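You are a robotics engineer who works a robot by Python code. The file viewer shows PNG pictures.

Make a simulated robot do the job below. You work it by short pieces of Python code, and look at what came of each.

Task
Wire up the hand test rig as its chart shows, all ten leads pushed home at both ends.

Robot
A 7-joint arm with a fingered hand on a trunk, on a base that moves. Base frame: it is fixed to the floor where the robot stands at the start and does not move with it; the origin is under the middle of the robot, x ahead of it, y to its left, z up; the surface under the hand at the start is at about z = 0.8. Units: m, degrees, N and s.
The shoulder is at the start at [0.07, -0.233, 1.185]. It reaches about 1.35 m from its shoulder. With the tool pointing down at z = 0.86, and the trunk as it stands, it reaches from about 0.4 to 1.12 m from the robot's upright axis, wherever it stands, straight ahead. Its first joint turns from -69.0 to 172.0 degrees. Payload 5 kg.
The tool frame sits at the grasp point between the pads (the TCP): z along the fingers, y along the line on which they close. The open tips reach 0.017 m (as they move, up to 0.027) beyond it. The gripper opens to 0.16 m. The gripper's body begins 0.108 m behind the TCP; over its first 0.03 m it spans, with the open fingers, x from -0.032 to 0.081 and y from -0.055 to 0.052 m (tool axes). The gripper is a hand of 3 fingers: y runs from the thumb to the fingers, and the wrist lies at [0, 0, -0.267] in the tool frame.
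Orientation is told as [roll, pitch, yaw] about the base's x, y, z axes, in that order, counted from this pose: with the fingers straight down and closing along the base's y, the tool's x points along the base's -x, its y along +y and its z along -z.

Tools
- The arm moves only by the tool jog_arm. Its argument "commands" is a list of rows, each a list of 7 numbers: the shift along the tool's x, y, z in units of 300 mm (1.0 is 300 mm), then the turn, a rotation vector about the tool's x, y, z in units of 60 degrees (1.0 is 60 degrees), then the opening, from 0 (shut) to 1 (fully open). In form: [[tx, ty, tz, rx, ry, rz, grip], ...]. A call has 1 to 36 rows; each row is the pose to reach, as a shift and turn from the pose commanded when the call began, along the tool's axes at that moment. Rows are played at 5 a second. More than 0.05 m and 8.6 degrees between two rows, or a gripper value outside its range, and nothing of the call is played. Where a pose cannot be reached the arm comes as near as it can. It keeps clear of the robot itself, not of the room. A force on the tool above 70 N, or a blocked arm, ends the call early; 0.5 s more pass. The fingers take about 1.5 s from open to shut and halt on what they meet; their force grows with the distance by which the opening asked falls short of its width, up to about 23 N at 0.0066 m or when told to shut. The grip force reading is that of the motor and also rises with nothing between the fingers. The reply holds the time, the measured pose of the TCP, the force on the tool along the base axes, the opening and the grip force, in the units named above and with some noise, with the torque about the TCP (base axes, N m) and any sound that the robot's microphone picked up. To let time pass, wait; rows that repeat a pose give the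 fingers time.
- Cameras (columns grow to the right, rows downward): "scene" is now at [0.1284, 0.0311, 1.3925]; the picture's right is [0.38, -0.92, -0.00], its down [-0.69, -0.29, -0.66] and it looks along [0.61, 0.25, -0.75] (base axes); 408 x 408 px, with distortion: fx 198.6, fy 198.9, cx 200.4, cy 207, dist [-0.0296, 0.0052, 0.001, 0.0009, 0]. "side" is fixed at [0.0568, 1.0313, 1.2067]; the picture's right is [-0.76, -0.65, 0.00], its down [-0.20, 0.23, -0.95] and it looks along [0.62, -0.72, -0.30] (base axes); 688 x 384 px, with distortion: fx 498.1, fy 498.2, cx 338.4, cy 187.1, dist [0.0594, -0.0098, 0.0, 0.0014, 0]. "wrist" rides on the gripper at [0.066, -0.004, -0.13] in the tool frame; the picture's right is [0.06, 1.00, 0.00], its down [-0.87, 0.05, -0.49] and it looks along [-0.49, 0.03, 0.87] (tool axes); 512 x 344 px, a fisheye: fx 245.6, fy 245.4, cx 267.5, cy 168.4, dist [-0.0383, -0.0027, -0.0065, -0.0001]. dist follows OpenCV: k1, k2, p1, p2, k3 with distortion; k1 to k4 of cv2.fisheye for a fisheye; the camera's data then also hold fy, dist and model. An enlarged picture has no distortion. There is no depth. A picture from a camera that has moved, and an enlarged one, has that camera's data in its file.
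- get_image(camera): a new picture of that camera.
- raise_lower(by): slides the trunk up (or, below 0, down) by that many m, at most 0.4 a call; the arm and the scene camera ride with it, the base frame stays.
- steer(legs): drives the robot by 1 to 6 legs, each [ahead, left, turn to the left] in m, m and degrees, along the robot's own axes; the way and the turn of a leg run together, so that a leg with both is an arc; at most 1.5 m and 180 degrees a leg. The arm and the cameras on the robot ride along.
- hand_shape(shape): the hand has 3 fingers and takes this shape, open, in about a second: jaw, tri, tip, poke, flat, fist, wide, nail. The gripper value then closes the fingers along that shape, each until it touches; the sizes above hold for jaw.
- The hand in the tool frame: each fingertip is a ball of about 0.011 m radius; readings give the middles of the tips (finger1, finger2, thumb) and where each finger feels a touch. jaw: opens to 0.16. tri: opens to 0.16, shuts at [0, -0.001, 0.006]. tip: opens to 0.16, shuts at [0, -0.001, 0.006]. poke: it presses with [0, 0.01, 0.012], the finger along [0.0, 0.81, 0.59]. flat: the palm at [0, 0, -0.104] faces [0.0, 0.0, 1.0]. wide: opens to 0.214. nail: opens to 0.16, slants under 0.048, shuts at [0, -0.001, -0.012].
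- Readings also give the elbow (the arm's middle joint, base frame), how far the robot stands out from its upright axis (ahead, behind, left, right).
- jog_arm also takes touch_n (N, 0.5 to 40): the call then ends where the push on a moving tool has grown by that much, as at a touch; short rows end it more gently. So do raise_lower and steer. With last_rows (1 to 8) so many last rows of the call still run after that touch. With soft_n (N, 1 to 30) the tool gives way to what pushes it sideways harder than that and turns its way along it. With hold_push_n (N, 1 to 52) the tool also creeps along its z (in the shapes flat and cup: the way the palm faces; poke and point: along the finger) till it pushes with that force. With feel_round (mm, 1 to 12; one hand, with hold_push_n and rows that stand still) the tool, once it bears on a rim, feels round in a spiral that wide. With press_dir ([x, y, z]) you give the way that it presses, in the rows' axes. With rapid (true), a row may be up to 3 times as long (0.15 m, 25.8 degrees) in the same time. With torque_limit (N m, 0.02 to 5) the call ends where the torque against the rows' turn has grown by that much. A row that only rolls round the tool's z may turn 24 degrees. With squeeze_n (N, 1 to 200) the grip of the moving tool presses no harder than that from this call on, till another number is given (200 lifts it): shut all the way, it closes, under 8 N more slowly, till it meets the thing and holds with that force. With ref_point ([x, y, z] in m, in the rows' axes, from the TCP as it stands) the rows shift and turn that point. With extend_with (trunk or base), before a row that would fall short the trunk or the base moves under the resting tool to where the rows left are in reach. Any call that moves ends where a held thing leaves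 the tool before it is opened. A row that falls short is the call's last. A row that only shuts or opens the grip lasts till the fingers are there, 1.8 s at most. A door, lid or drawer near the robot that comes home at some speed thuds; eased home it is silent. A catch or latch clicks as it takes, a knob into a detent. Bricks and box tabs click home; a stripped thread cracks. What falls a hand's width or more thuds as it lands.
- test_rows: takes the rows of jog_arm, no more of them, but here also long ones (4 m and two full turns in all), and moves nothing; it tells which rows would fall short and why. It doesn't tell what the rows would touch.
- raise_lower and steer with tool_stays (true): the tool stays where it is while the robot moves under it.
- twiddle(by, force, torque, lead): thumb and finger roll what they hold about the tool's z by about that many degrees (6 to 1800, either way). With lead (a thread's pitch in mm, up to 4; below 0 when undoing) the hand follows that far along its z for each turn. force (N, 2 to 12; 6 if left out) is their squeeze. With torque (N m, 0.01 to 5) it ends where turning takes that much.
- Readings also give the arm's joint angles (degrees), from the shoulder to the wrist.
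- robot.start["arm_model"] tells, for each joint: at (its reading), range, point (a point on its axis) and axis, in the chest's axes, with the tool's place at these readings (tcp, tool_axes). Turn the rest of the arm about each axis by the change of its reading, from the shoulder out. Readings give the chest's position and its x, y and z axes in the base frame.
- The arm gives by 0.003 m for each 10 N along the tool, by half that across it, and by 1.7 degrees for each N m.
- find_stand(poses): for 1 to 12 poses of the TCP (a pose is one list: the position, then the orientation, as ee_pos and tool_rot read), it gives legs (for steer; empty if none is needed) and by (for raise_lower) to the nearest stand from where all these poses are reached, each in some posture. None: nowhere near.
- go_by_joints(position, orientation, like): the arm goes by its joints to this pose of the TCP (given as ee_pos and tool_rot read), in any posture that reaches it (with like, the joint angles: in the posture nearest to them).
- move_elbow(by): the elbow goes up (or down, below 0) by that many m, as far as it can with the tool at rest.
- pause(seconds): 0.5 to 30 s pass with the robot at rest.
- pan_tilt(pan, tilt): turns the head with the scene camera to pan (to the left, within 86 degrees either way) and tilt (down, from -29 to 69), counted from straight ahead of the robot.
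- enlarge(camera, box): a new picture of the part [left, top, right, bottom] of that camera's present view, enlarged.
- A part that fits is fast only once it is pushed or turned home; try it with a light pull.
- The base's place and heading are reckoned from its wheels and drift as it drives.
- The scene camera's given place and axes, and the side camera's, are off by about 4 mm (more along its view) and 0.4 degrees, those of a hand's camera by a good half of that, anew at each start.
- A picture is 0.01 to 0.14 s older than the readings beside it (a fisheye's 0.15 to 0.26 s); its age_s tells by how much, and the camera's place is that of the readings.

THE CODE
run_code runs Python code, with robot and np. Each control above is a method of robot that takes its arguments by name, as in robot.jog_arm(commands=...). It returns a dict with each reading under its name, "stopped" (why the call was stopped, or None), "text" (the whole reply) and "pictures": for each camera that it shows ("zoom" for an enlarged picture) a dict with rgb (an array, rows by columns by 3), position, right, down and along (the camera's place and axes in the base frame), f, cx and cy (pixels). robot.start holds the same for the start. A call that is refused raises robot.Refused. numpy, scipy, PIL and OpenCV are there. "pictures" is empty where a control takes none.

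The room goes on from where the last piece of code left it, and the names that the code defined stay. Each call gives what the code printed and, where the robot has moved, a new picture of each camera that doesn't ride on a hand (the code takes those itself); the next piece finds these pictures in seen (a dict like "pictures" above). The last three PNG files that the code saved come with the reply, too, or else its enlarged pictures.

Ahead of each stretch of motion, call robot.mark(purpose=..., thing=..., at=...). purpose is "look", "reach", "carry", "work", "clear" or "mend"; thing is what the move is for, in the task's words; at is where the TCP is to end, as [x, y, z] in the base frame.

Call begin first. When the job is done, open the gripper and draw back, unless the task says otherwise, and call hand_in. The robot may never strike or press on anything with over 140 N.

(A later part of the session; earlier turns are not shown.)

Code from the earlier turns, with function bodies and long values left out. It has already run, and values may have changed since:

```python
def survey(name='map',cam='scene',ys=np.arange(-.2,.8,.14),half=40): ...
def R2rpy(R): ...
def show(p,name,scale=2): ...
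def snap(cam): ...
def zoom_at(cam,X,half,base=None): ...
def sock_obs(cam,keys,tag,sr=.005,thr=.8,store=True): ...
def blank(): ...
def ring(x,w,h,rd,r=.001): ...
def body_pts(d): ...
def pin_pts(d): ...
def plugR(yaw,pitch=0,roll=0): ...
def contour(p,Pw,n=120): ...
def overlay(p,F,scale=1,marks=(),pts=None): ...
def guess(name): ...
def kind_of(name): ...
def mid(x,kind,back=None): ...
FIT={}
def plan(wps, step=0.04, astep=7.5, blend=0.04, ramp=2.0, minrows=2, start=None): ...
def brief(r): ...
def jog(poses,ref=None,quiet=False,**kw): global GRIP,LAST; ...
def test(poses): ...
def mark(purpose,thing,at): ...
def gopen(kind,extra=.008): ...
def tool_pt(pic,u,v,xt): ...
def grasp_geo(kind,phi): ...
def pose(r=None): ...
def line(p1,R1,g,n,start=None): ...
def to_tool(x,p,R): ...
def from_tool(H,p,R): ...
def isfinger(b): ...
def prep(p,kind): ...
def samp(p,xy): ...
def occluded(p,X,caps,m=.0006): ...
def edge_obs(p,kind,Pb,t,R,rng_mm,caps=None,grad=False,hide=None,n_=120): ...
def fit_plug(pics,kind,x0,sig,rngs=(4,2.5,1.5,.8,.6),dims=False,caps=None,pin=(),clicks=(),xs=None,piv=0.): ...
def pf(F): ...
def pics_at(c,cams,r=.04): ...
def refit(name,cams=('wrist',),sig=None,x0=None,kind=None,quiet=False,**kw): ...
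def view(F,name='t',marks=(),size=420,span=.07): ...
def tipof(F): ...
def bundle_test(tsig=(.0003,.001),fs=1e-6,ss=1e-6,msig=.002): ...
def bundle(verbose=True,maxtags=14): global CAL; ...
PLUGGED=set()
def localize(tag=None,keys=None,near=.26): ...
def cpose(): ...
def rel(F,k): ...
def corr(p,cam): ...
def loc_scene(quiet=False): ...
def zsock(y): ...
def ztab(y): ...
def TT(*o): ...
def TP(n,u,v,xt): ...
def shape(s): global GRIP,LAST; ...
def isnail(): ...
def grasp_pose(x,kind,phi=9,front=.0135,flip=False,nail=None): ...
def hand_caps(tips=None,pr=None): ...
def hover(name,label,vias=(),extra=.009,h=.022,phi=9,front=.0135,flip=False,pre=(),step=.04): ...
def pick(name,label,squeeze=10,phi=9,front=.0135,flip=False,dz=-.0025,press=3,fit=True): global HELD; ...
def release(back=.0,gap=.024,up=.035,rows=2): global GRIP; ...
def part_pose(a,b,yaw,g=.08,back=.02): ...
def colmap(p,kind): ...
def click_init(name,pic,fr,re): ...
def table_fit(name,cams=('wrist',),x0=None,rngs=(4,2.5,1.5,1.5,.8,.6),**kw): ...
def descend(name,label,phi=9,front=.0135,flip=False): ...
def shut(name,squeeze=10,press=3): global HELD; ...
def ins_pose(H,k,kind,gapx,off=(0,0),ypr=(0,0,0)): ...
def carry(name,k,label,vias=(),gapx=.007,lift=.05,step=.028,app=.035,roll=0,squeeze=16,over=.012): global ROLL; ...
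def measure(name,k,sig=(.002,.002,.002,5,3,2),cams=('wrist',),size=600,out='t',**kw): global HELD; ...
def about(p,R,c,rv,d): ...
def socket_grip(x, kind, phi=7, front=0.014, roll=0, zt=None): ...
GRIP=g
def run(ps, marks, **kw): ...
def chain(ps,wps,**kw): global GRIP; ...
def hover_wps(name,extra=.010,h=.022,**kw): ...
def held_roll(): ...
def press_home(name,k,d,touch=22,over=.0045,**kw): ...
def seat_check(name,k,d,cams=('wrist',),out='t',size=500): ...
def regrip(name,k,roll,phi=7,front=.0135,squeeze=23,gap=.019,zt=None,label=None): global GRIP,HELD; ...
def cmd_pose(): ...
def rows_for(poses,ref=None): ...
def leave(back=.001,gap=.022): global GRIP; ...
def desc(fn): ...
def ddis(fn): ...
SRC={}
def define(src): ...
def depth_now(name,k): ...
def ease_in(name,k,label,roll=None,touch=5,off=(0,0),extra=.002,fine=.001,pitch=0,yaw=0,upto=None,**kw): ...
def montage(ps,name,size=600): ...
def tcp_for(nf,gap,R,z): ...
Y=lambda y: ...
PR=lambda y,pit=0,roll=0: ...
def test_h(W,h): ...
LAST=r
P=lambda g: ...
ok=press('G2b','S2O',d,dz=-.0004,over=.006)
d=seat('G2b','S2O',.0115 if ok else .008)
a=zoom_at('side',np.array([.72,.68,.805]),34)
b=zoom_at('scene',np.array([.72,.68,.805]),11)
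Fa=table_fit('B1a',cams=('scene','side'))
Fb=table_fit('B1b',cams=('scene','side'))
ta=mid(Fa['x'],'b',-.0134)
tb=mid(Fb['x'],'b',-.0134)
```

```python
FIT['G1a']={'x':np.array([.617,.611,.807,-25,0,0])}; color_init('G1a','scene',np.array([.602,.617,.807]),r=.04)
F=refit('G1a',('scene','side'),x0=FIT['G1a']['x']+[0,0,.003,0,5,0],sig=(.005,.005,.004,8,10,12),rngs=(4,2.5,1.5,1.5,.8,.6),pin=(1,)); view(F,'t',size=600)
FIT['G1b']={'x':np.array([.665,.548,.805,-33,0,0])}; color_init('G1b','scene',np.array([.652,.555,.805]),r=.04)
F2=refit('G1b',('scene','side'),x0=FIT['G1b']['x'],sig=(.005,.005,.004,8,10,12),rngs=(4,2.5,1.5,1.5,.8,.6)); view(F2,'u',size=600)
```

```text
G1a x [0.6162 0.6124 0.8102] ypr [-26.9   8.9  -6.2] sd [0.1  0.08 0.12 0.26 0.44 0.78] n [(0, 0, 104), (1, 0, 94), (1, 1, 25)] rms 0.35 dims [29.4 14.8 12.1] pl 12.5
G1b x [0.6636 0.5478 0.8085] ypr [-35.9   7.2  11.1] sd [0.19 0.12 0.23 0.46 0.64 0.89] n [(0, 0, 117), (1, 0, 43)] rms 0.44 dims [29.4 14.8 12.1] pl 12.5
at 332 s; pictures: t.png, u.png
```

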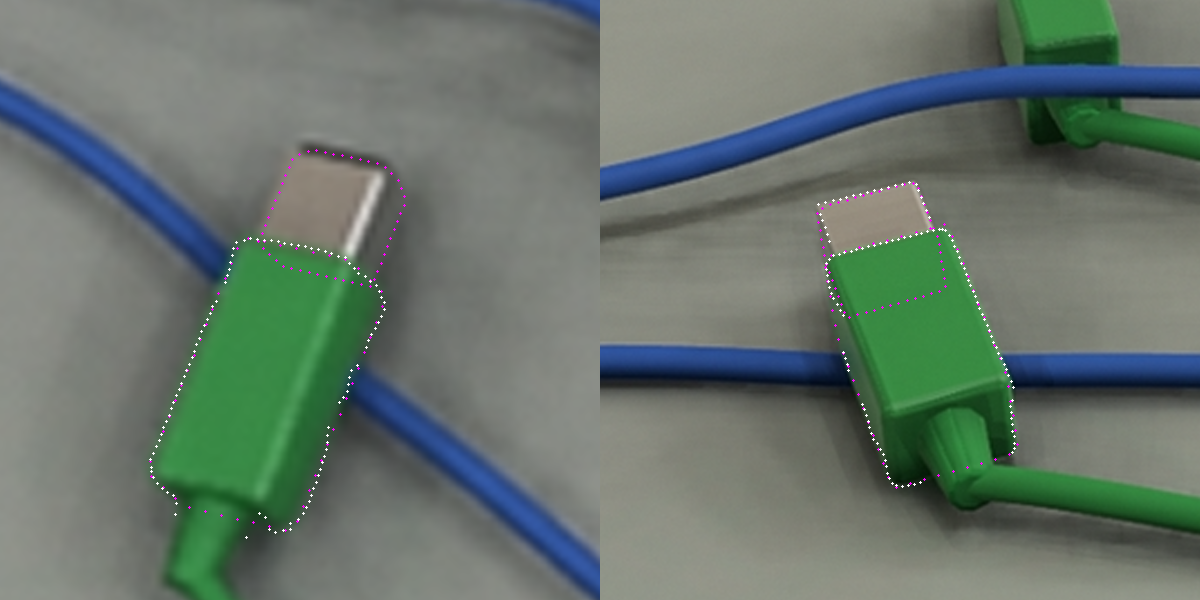

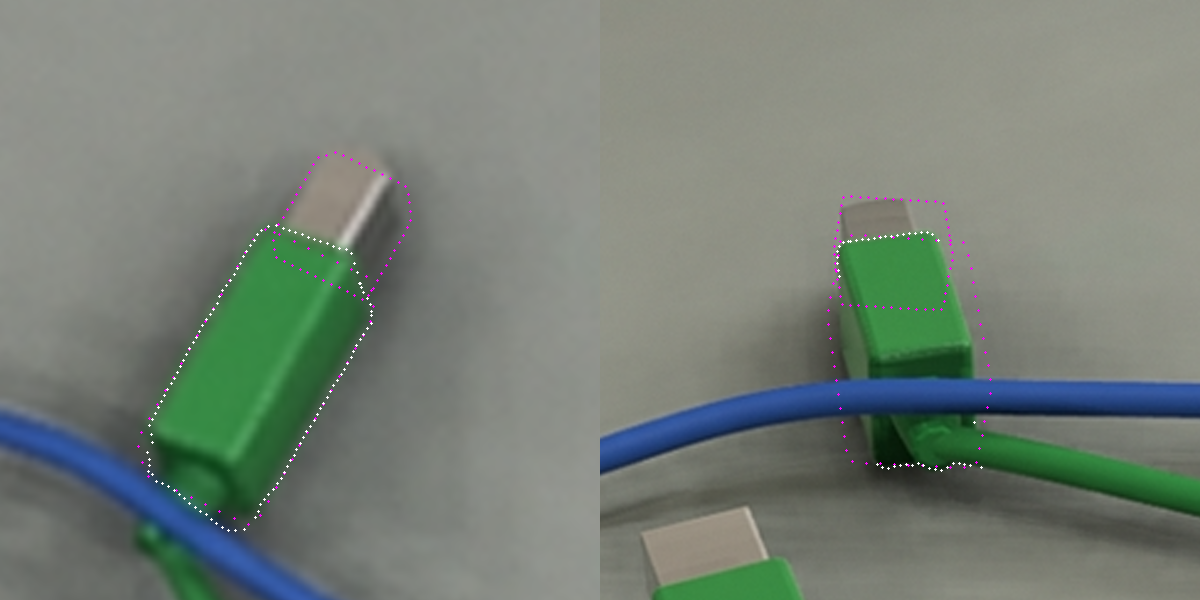

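```python
define('''
def gpose(x,zin=.0003,phi=3.,front=.0122,share=(1,1)):
    R=plugR(x[3],x[4]*share[0],x[5]*share[1])@rpy2R([0,0,phi]); c=mid(x,'g',front+.0075)
    return c-R@[-.0075,-.0015,zin],R
def look_green(name,x0=None,cams=('wrist',),tilt=.1):
    return refit(name,cams,x0=FIT[name]['x'] if x0 is None else x0,sig=(.004,.004,.002,8,tilt,tilt),rngs=(3,2,1.5,1,.8,.6),pin=(0,))
''')
pg,Rg=gpose(FIT['G1a']['x'],share=(.85,.6)); g=.025/.16; print(pg,R2rpy(Rg))
ps,p1,R1=release(gap=.015,up=.05,back=.02)
ps=chain(ps,[(p1,R1,.018/.16),(np.array([.73,.15,.93]),Y(-2),g),(np.array([.62,.55,.91]),Rg,g),(pg+[0,0,.05],Rg,g),(pg+[0,0,.018],Rg,g)],step=.04,blend=.04,ramp=3); ps+=[ps[-1]]*2
print(len(ps),test(ps)[:30])
r=run(ps,{0:('clear','green lead 1, first plug',p1),6:('reach','green lead 2, first plug',pg)})
localize(near=.35); F=look_green('G1a',tilt=2); view(F,'t',size=500); show(snap('wrist'),'w',2)
```

```text
[0.5926 0.6257 0.8064] [ -4.1398  -7.3692 -23.9187]
27 every row is in reach
fingerti
at [0.5885, 0.6231, 0.8245] [-4.0, -7.7, -23.8] [0.0, -0.1, 0.3] [83.3, -1.0, -120.2, 98.0, -68.8, -15.0, 124.0] [[0.0154, 0.0229, -0.0111], [-0.0145, 0.0229, -0.0106], [-0.0002, -0.0242, -0.0131]]
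loc ['PA'] [0.3 0.1 0.9] [-0.01 -0.11  0.02] res 0.03
G1a x [0.6145 0.6127 0.8105] ypr [-26.2   7.6  -3.9] sd [0.21 0.11 0.26 0.11 0.47 0.33] n [(0, 0, 103), (0, 1, 32)] rms 0.34 dims [29.4 14.8 12.1] pl 12.5
at 338 s; pictures: scene, side, t.png, w.png
```

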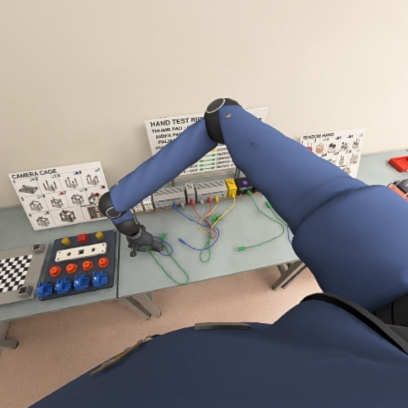

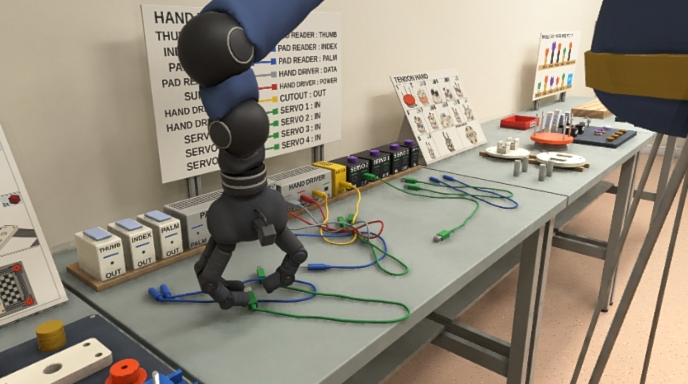

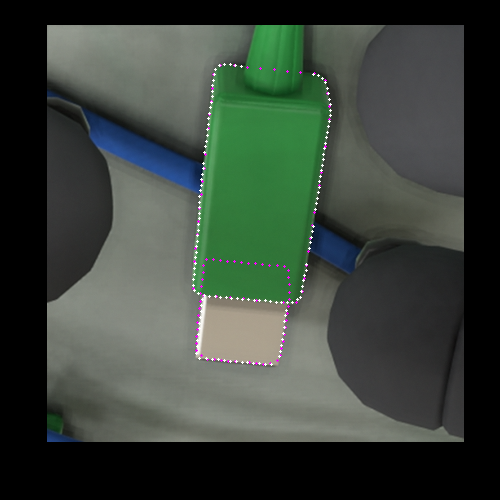

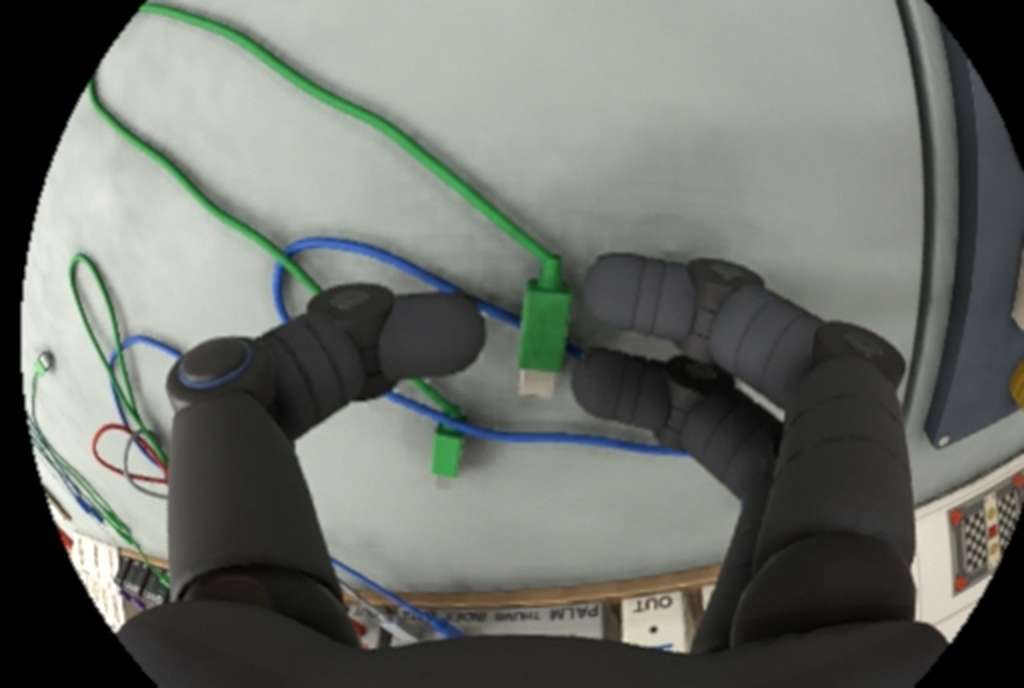

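```python
print(type(SRC), len(SRC))
if isinstance(SRC, dict):
    print(list(SRC.keys()))
else:
    print([s[:60] for s in SRC])
print(pose())
print(PLUGGED)
print(FIT.keys())
```

```text
<class 'dict'> 25
['depth_now', 'ease_in', 'hand_fit', 'seat', 'seg_dist', 'nail_tips', 'clear_of', 'pray', 'tri_curve', 'color_init', 'shut2', 'press', 'release', 'test_long', 'rows_for', 'gpose', 'free_fit', 'zbox', 'tri2', 'enter', 'on_face', 'frame_fit', 'tip_err', 'trim', 'look_green']
(array([0.5886, 0.623 , 0.8246]), array([[-0.9088,  0.407 ,  0.0922],
       [ 0.3961,  0.9108, -0.1166],
       [-0.1315, -0.0695, -0.9889]]))
{'R_DATA', 'R_IX', 'SUP', 'D_POW', 'CUT', 'D_DATA', 'S2O', 'D_STOP'}
dict_keys(['Ya', 'Yb', 'B2a', 'B2b', 'G2a', 'G2b', 'G1a', 'G1b', 'tmp', 'Ra', 'Rb', 'G3a', 'G3b', 'G4a', 'Ea', 'Eb', 'B1a', 'B1b'])
at 338 s; pictures: none, as the robot has not moved
```

```python
survey(ys=np.arange(-.15,.8,.14),half=32)
w=snap('wrist'); show(w,'w',2)
s=snap('side'); show(s,'s',2)
```

```text
at 338 s; pictures: map.png, w.png, s.png
```

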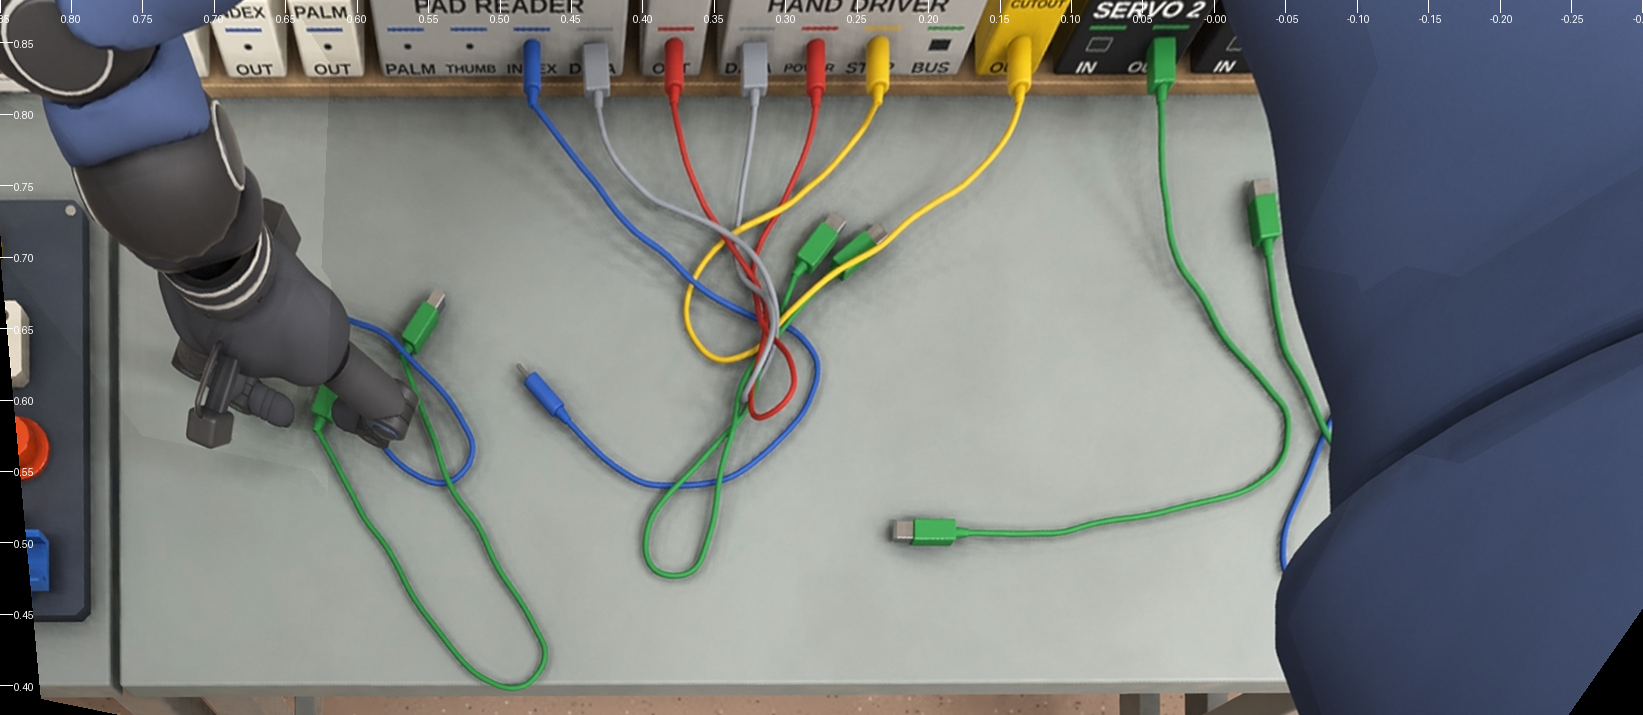

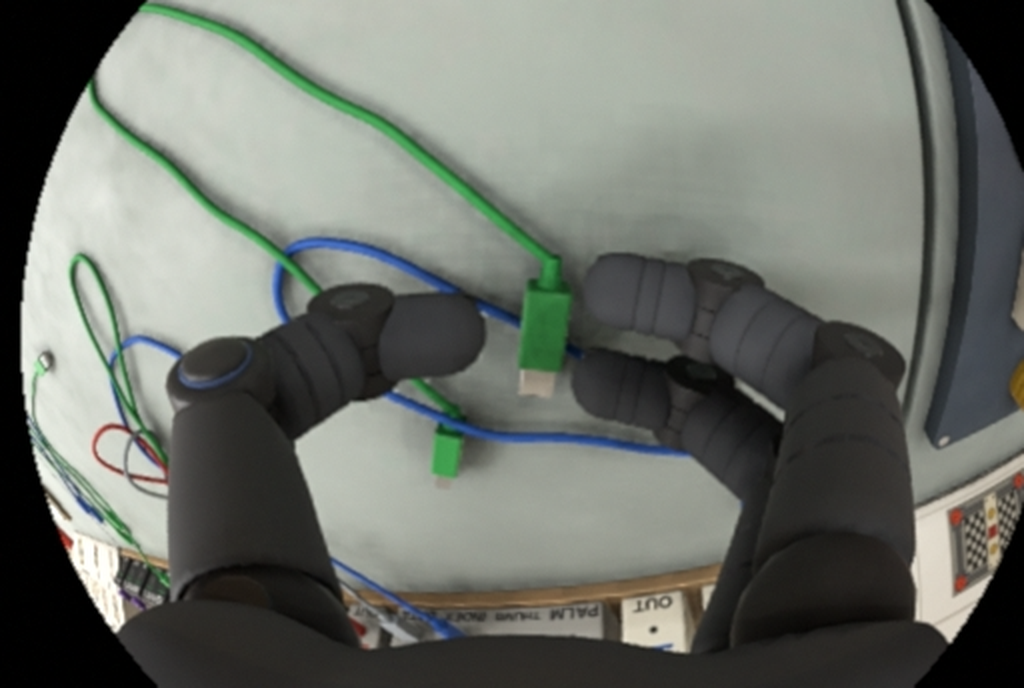

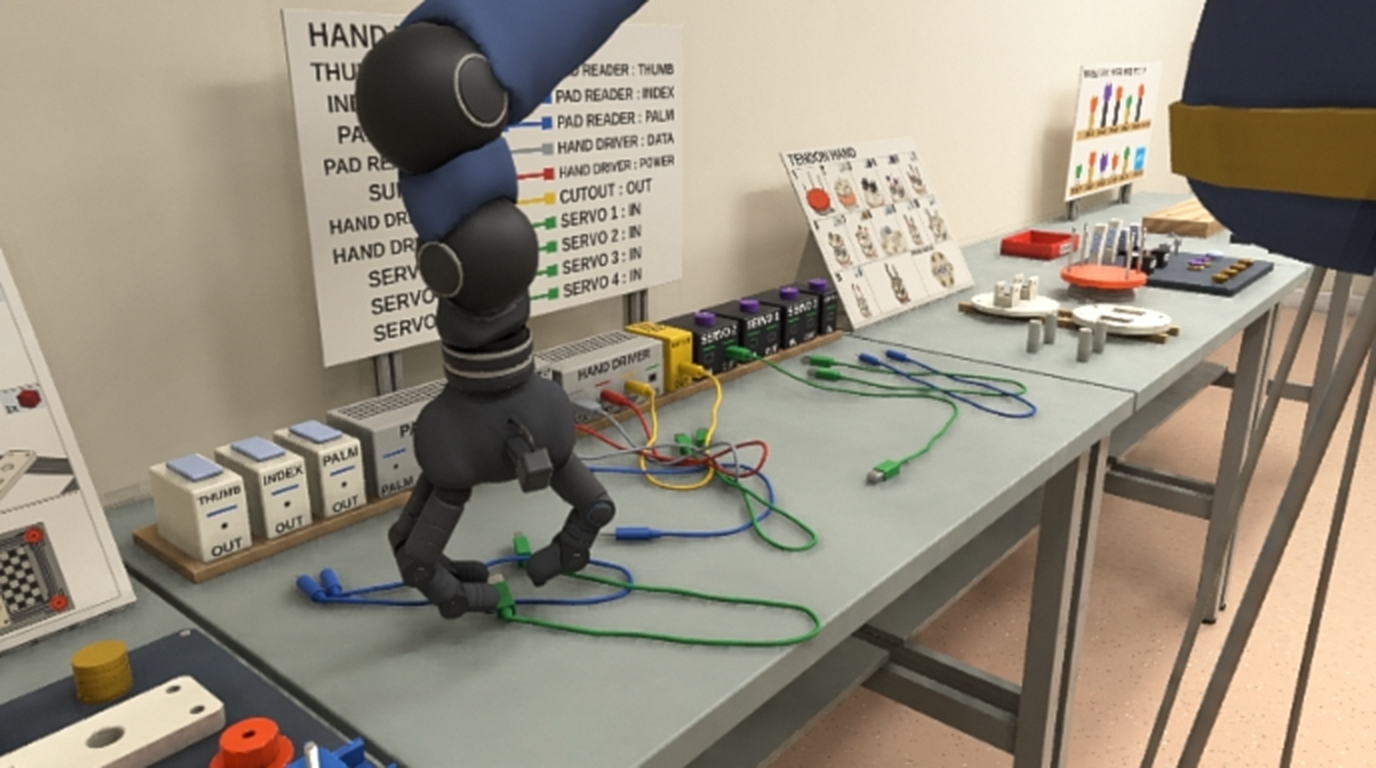

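```python
localize(near=.4)
F=look_green('G1a',tilt=2); view(F,'t',size=600)
pg,Rg=gpose(FIT['G1a']['x'],zin=.0003,share=(.85,.6)); print(pg,R2rpy(Rg), ztab(pg[1]), GRIP)
print(to_tool(FIT['G1a']['x'],pg,Rg)[0]*1e3)
print(LAST.get('fingertips'))
```

```text
loc ['PA'] [0.3 0.1 0.9] [-0.01 -0.11  0.02] res 0.03
G1a x [0.6145 0.6127 0.8105] ypr [-26.2   7.4  -3.8] sd [0.2  0.11 0.26 0.11 0.47 0.33] n [(0, 0, 103), (0, 1, 31)] rms 0.34 dims [29.4 14.8 12.1] pl 12.5
[0.5907 0.6257 0.8074] [ -2.6118  -6.1985 -23.1816] 0.7993583198065699 0.15625
[-27.1685  -2.5461  -0.0835]
[[0.0154, 0.0229, -0.0111], [-0.0145, 0.0229, -0.0106], [-0.0002, -0.0242, -0.0131]]
at 338 s; pictures: t.png
```

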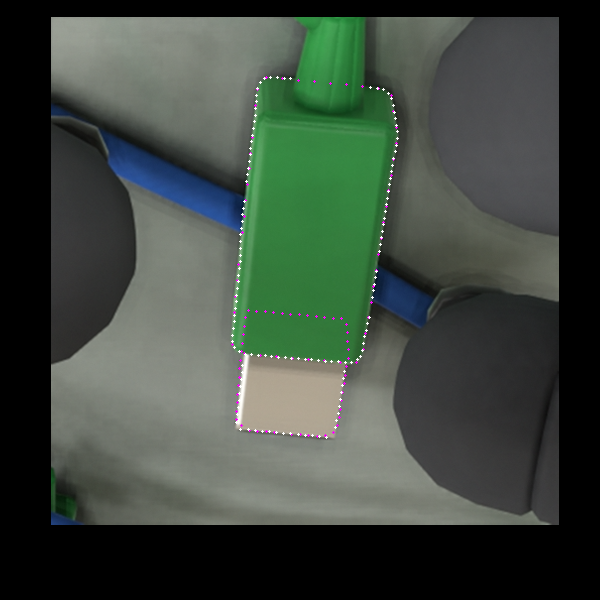

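```python
mark('reach','green lead 2, first plug',pg)
ps=line(pg,Rg,GRIP,2); ps+= [ps[-1]]*2
r=jog(ps,touch_n=6)
localize(near=.4)
F=look_green('G1a',tilt=2); view(F,'t',size=600)
print(to_tool(FIT['G1a']['x'],*pose())[0]*1e3)
```

```text
ee_pos: [0.5908, 0.6266, 0.8082] | tool_rot: [-2.4, -6.3, -23.5] | ft_force: [0.1, 0.4, -0.5] | mean force: [-0.2, 0.43, 0.21] | torque: [0.0, -0.02, -0.02] | finger_gap: 0.023 | grasp_force: 0.1 | fingertips: [[0.0154, 0.0229, -0.0111], [-0.0145, 0.0229, -0.0106], [-0.0002, -0.0242, -0.0131]] | joint angles: [81.9, -0.1, -120.4, 96.8, -66.2, -16.0, 121.2] | joints allow a turn about the tool's z of: [50.0, -300.0]
no sockets seen
G1a x [0.6165 0.6137 0.8115] ypr [-26.3   7.9  -3.8] sd [0.2  0.1  0.23 0.11 0.45 0.34] n [(0, 0, 104), (0, 1, 30)] rms 0.37 dims [29.4 14.8 12.1] pl 12.5
[-26.9205  -2.3132  -0.9519]
at 339 s; pictures: scene, side, t.png
```

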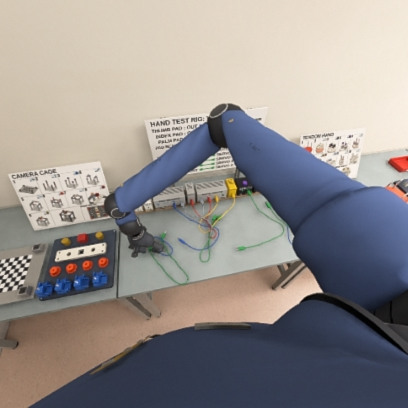

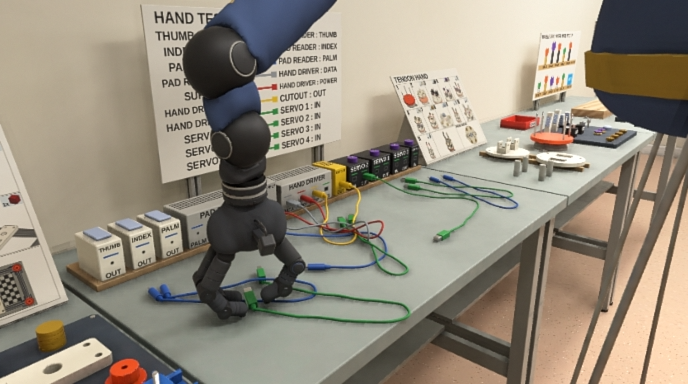

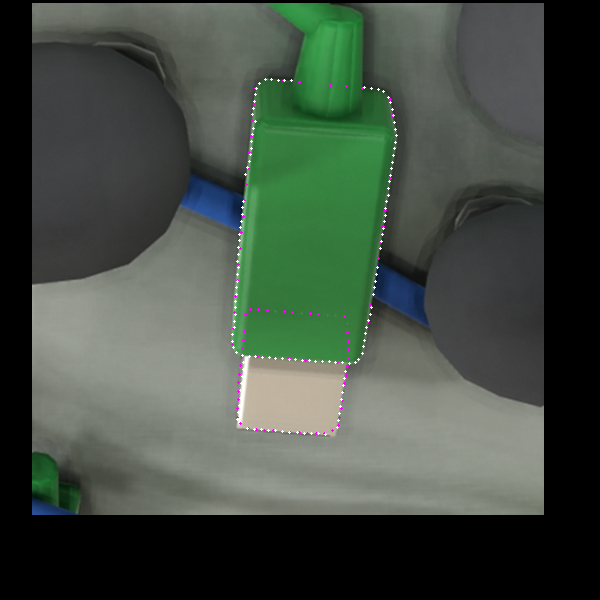

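```python
p,R=cmd_pose(); q=p+[0,0,.0023]
r=jog([(q,R,GRIP),(q,R,GRIP),(q,R,0),(q,R,0)],squeeze_n=9); GRIP=0
localize(near=.4)
F=look_green('G1a',tilt=3); view(F,'t',size=600)
HELD=to_tool(FIT['G1a']['x'],*pose()); print(HELD[0]*1e3, R2rpy(HELD[1]) if len(HELD)>1 else None)
```

```text
ee_pos: [0.5919, 0.6261, 0.8105] | tool_rot: [-2.4, -6.4, -23.4] | ft_force: [0.5, 0.8, 1.4] | mean force: [-0.1, 0.1, 0.24] | torque: [0.0, 0.01, -0.03] | finger_gap: 0.0031 | grasp_force: 9.4 | fingertips: [[0.0149, 0.0074, -0.0131], [-0.0148, 0.0124, -0.01], [-0.0005, -0.0164, -0.0134]] | touch: [-, [-0.0093, 0.0067, 0.0005], [-0.0069, -0.0084, -0.0011]] | joint angles: [82.1, 0.0, -120.3, 97.1, -66.4, -15.9, 121.3] | joints allow a turn about the tool's z of: [50.0, -300.0]
no sockets seen
G1a x [0.6156 0.6115 0.8097] ypr [-26.6   6.1  -0.8] sd [0.27 0.16 0.32 0.22 0.5  0.75] n [(0, 0, 33), (0, 1, 22)] rms 0.19 dims [29.4 14.8 12.1] pl 12.5
[-26.0945  -3.8461   2.2625] [-1.243   0.3237  3.1926]
at 341 s; pictures: scene, side, t.png
```

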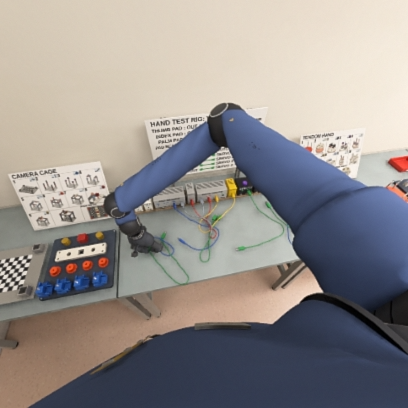

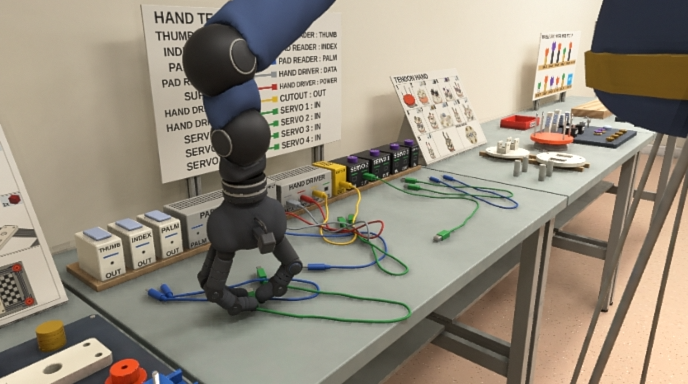

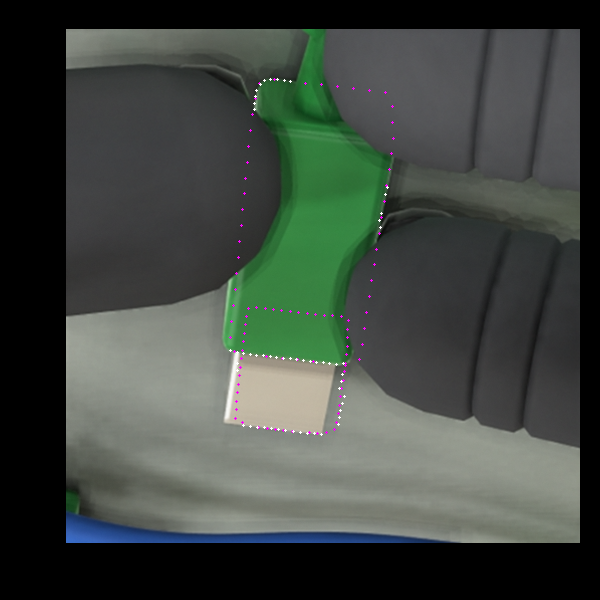

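```python
x0=FIT['G1a']['x'].copy(); x0[:3]+=plugR(*x0[3:])@[0,-.0013,0]; x0[3]-=2
F=refit('G1a',('wrist',),x0=x0,sig=(.004,.004,.002,8,3,3),rngs=(2,1.5,1,.8,.6),pin=(0,)); view(F,'t',size=700)
HELD=to_tool(FIT['G1a']['x'],*pose()); print(HELD[0]*1e3, R2rpy(HELD[1]))
P=zoom_at('side',mid(F['x'],'g'),20); show(P,'s',1)
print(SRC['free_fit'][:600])
```

```text
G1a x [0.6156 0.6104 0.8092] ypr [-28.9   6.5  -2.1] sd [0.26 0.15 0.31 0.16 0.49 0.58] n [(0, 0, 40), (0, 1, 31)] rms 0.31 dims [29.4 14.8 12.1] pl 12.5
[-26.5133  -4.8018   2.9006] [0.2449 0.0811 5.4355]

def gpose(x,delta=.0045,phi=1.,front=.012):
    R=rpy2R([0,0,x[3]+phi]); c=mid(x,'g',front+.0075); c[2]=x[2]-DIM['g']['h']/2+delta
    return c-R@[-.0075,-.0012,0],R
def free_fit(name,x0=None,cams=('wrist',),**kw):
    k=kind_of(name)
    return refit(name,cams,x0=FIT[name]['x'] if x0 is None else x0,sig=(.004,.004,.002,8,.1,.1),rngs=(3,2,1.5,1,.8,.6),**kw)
at 341 s; pictures: t.png, s.png
```

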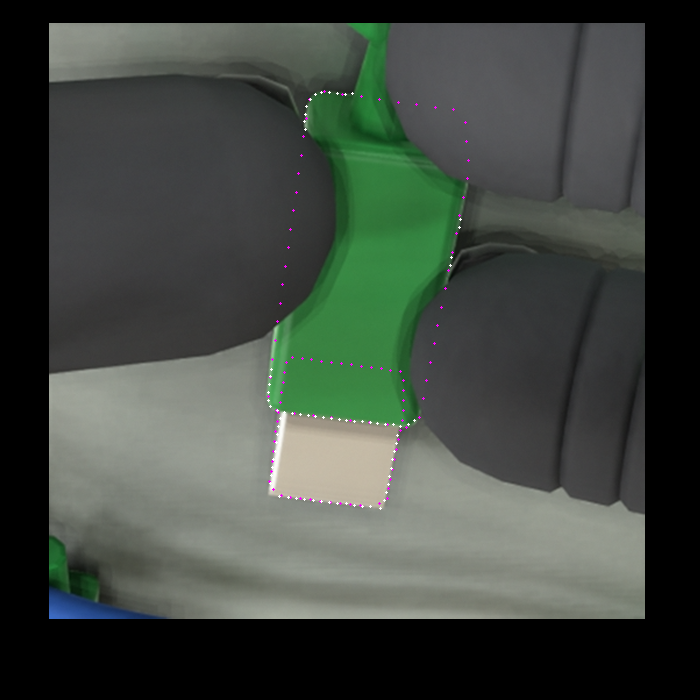

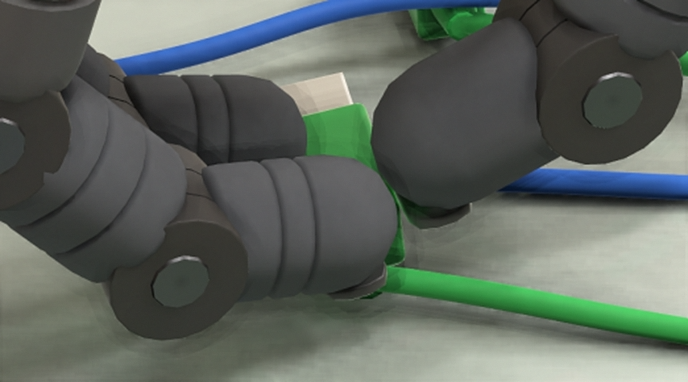

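```python
p,R=pose()
top=np.array([.575,.625,1.39])
ps=[(p+[0,0,.004],R,0),(p+[0,0,.012],R,0)]
ps=chain(ps,[(p+[0,0,.06],R,0),(top-[0,0,.12],Y(-50),0)],step=.04)
n0=len(ps)
ps2=plan([(p+[0,0,.004],R,0),(p+[0,0,.06],R,0),(top-[0,0,.12],Y(-50),0),(top,Y(-60),0)],step=.035)
print(len(ps),len(ps2)); print(np.round([q[0][2] for q in ps2],3)); print(test(ps2))
```

```text
16 19
[0.818 0.844 0.878 0.912 0.946 0.981 1.015 1.049 1.083 1.117 1.152 1.186 1.22  1.254 1.288 1.322 1.357 1.382 1.39 ]
every row is in reach
fingertips at the last pose, as now bent (base frame): [[0.576, 0.645, 1.404], [0.595, 0.622, 1.401], [0.562, 0.62, 1.404]]
at 341 s; pictures: scene, side
```

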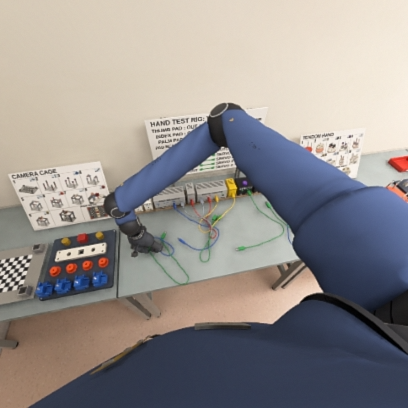

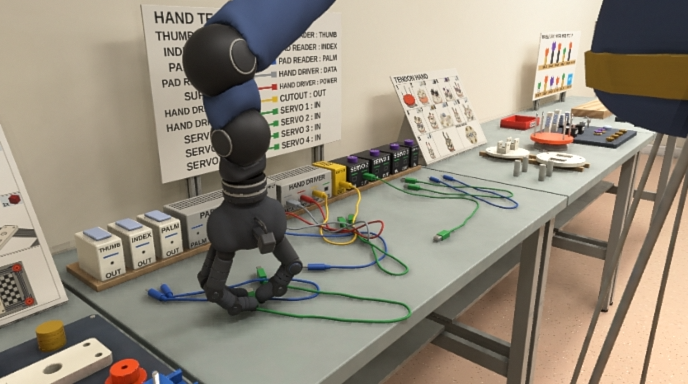

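```python
top=np.array([.592,.595,1.39])
ps=plan([(p+[0,0,.004],R,0),(p+[0,0,.06],R,0),(top-[0,0,.12],Y(-50),0),(top,Y(-60),0)],step=.035)
mark('carry','green lead 2, first plug',top)
r=jog(ps,squeeze_n=11)
P=zbox('side',[150,100,450,380]); show(P,'s',1.5)
```

```text
ee_pos: [0.5919, 0.5988, 1.392] | tool_rot: [-0.2, 0.0, -59.8] | ft_force: [0.5, -0.3, -0.4] | torque: [-0.01, 0.0, 0.0] | finger_gap: 0.002 | grasp_force: 11.1 | fingertips: [[0.0144, 0.0065, -0.0142], [-0.0156, 0.0134, -0.0115], [0.0002, -0.016, -0.0115]] | touch: [-, [-0.0091, 0.0058, -0.0008], [-0.0069, -0.0085, -0.0005]] | joint angles: [131.3, 12.2, -103.6, 111.9, -70.1, 35.5, 161.1] | joints allow a turn about the tool's z of: [10.0, -350.0]
at 346 s; pictures: scene, side, s.png
```

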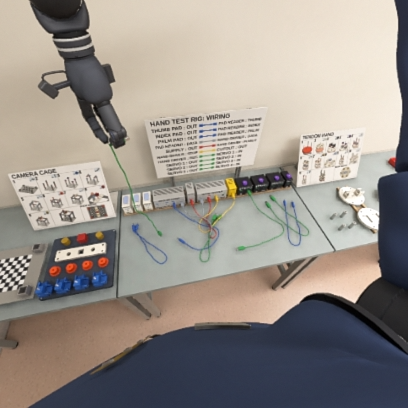

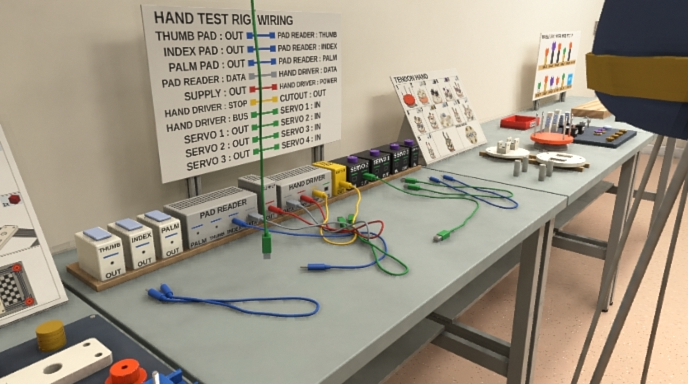

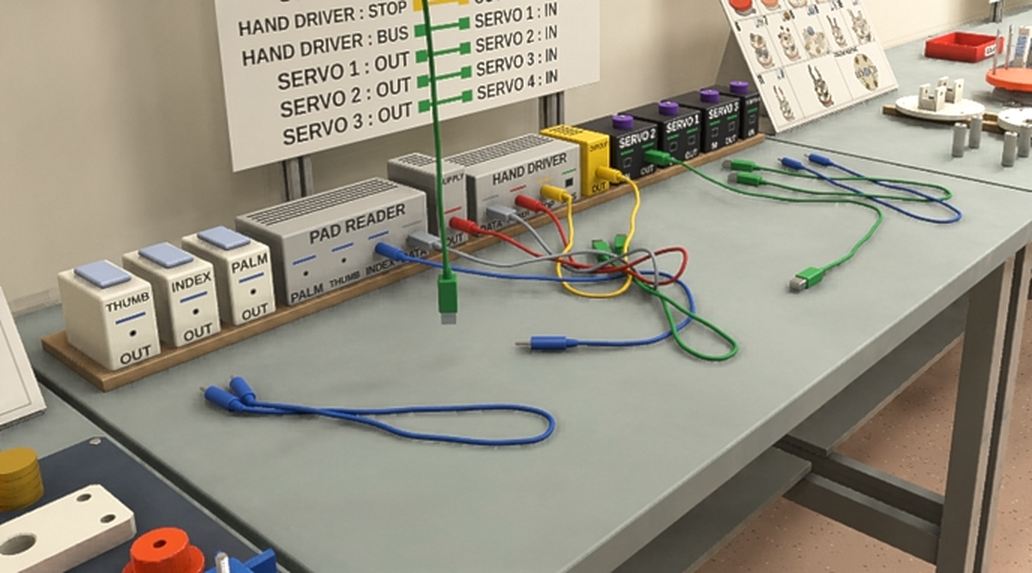

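```python
loc_scene()
survey(ys=np.arange(-.15,.8,.14),half=32)
a=zbox('side',[247,222,287,268]); b=zbox('scene',[145,218,173,246])
montage([a,b],'m',600)
print(a['rgb'].shape,b['rgb'].shape)
F=refit('G1a',('wrist',),x0=from_tool(HELD,*pose()),sig=(.002,.002,.002,5,4,4),rngs=(2.5,2,1.5,1,.8,.6),pin=(0,)); view(F,'t',size=600)
H2=to_tool(F['x'],*pose()); print(H2[0]*1e3,R2rpy(H2[1]))
```

```text
scene loc 5 [-0.2  0.   0.3] [-0.01 -0.01 -0.03] res 0.21
(382, 688, 3) (408, 408, 3)
G1a x [0.6037 0.5712 1.3881] ypr [-65.8   1.8   1.8] sd [0.13 0.23 0.33 0.18 0.47 0.69] n [(0, 0, 41), (0, 1, 32)] rms 0.29 dims [29.4 14.8 12.1] pl 12.5
[-26.9971  -4.4749   3.2898] [-1.8995 -1.8236  6.1789]
at 356 s; pictures: map.png, m.png, t.png
```

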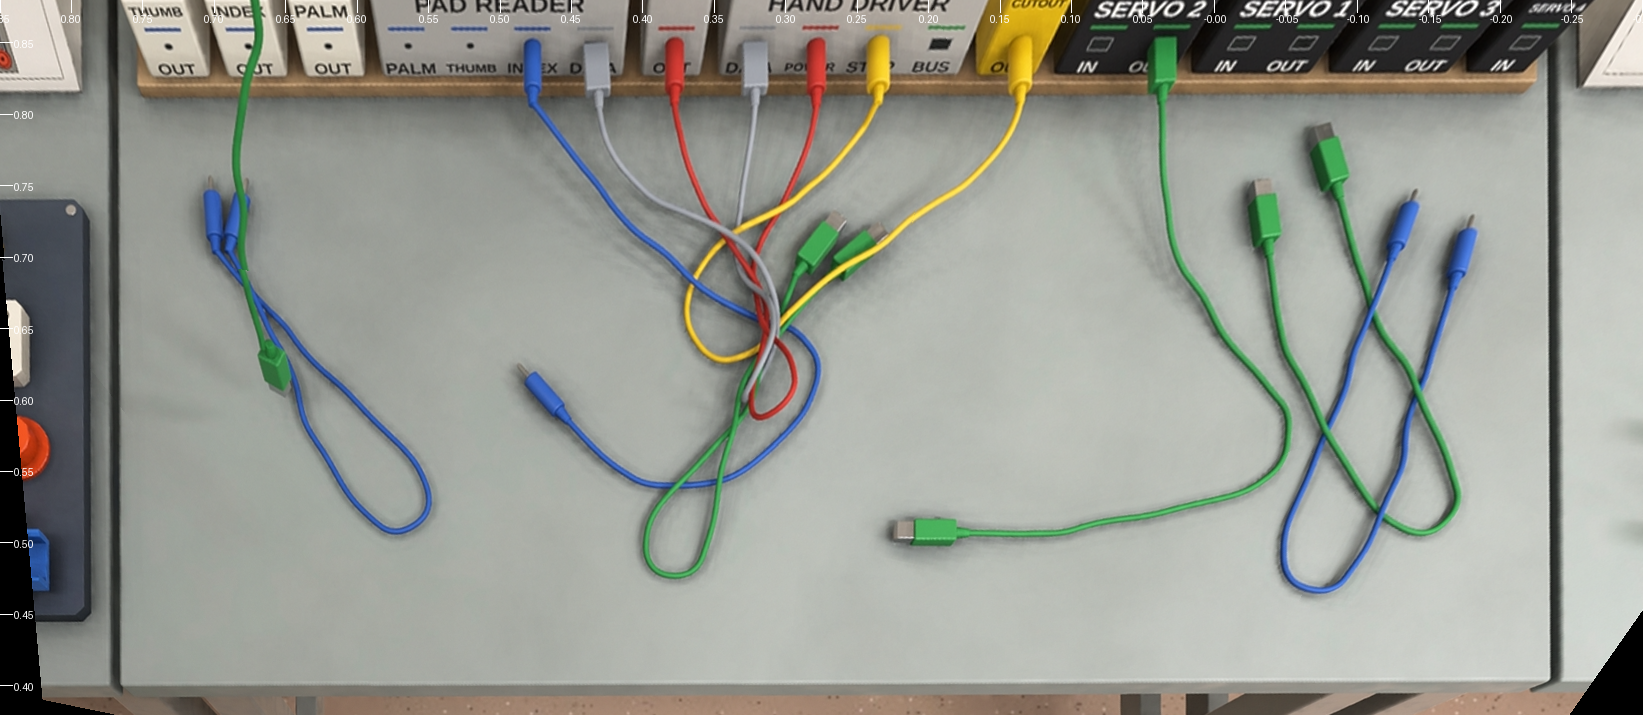

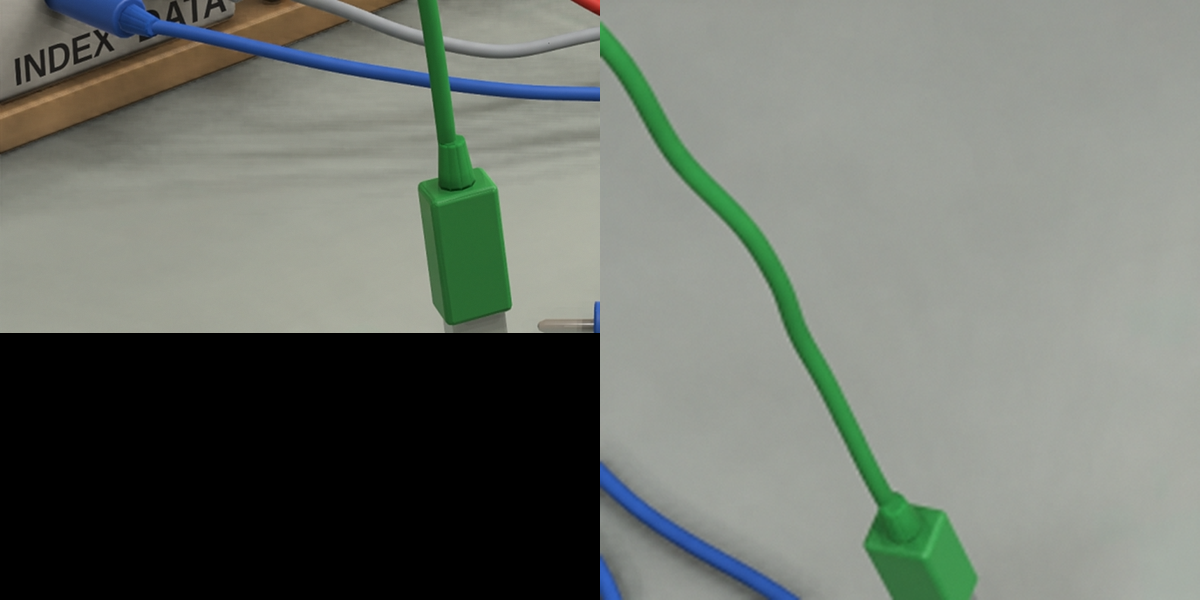

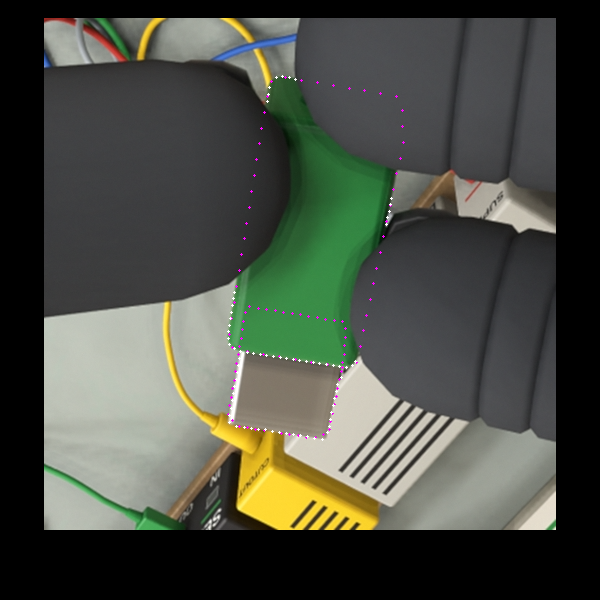

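```python
ims=[]
for i in range(3):
    ims.append(zbox('side',[237,225,301,275]))
    ims.append(zbox('scene',[147,224,175,252]))
montage(ims,'m',420)
w=snap('wrist'); show(w,'w',2)
```

```text
at 361 s; pictures: w.png
```

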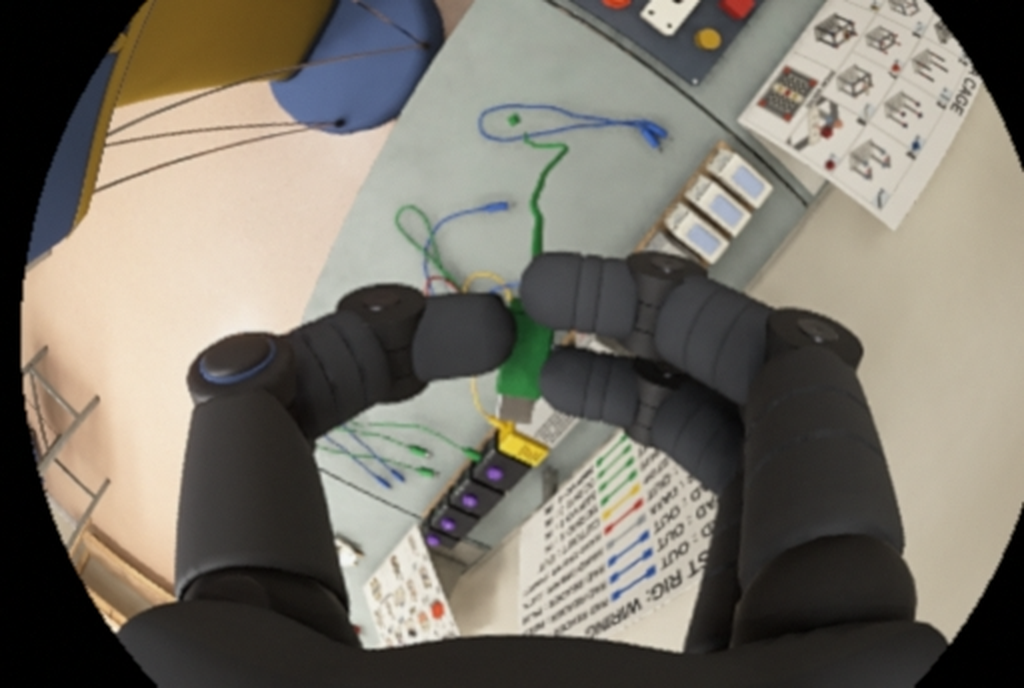

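```python
W=zbox('wrist',[237,42,277,78]); show(W,'w',1.5)
from PIL import Image
def strip(ps,name,h=330,n=3):
    ims=[Image.fromarray(np.asarray(p['rgb']).astype('uint8')) for p in ps]
    ims=[i.resize((int(i.width*h/i.height),h),Image.LANCZOS) for i in ims]
    wmax=max(i.width for i in ims); rows=(len(ims)+n-1)//n
    o=Image.new('RGB',(wmax*min(n,len(ims)),h*rows))
    for j,i in enumerate(ims): o.paste(i,((j%n)*wmax,(j//n)*h))
    o.save(name+'.png')
strip(ims[0::2]+ims[1::2],'m2')
```

```text
at 364 s; pictures: w.png, m2.png
```

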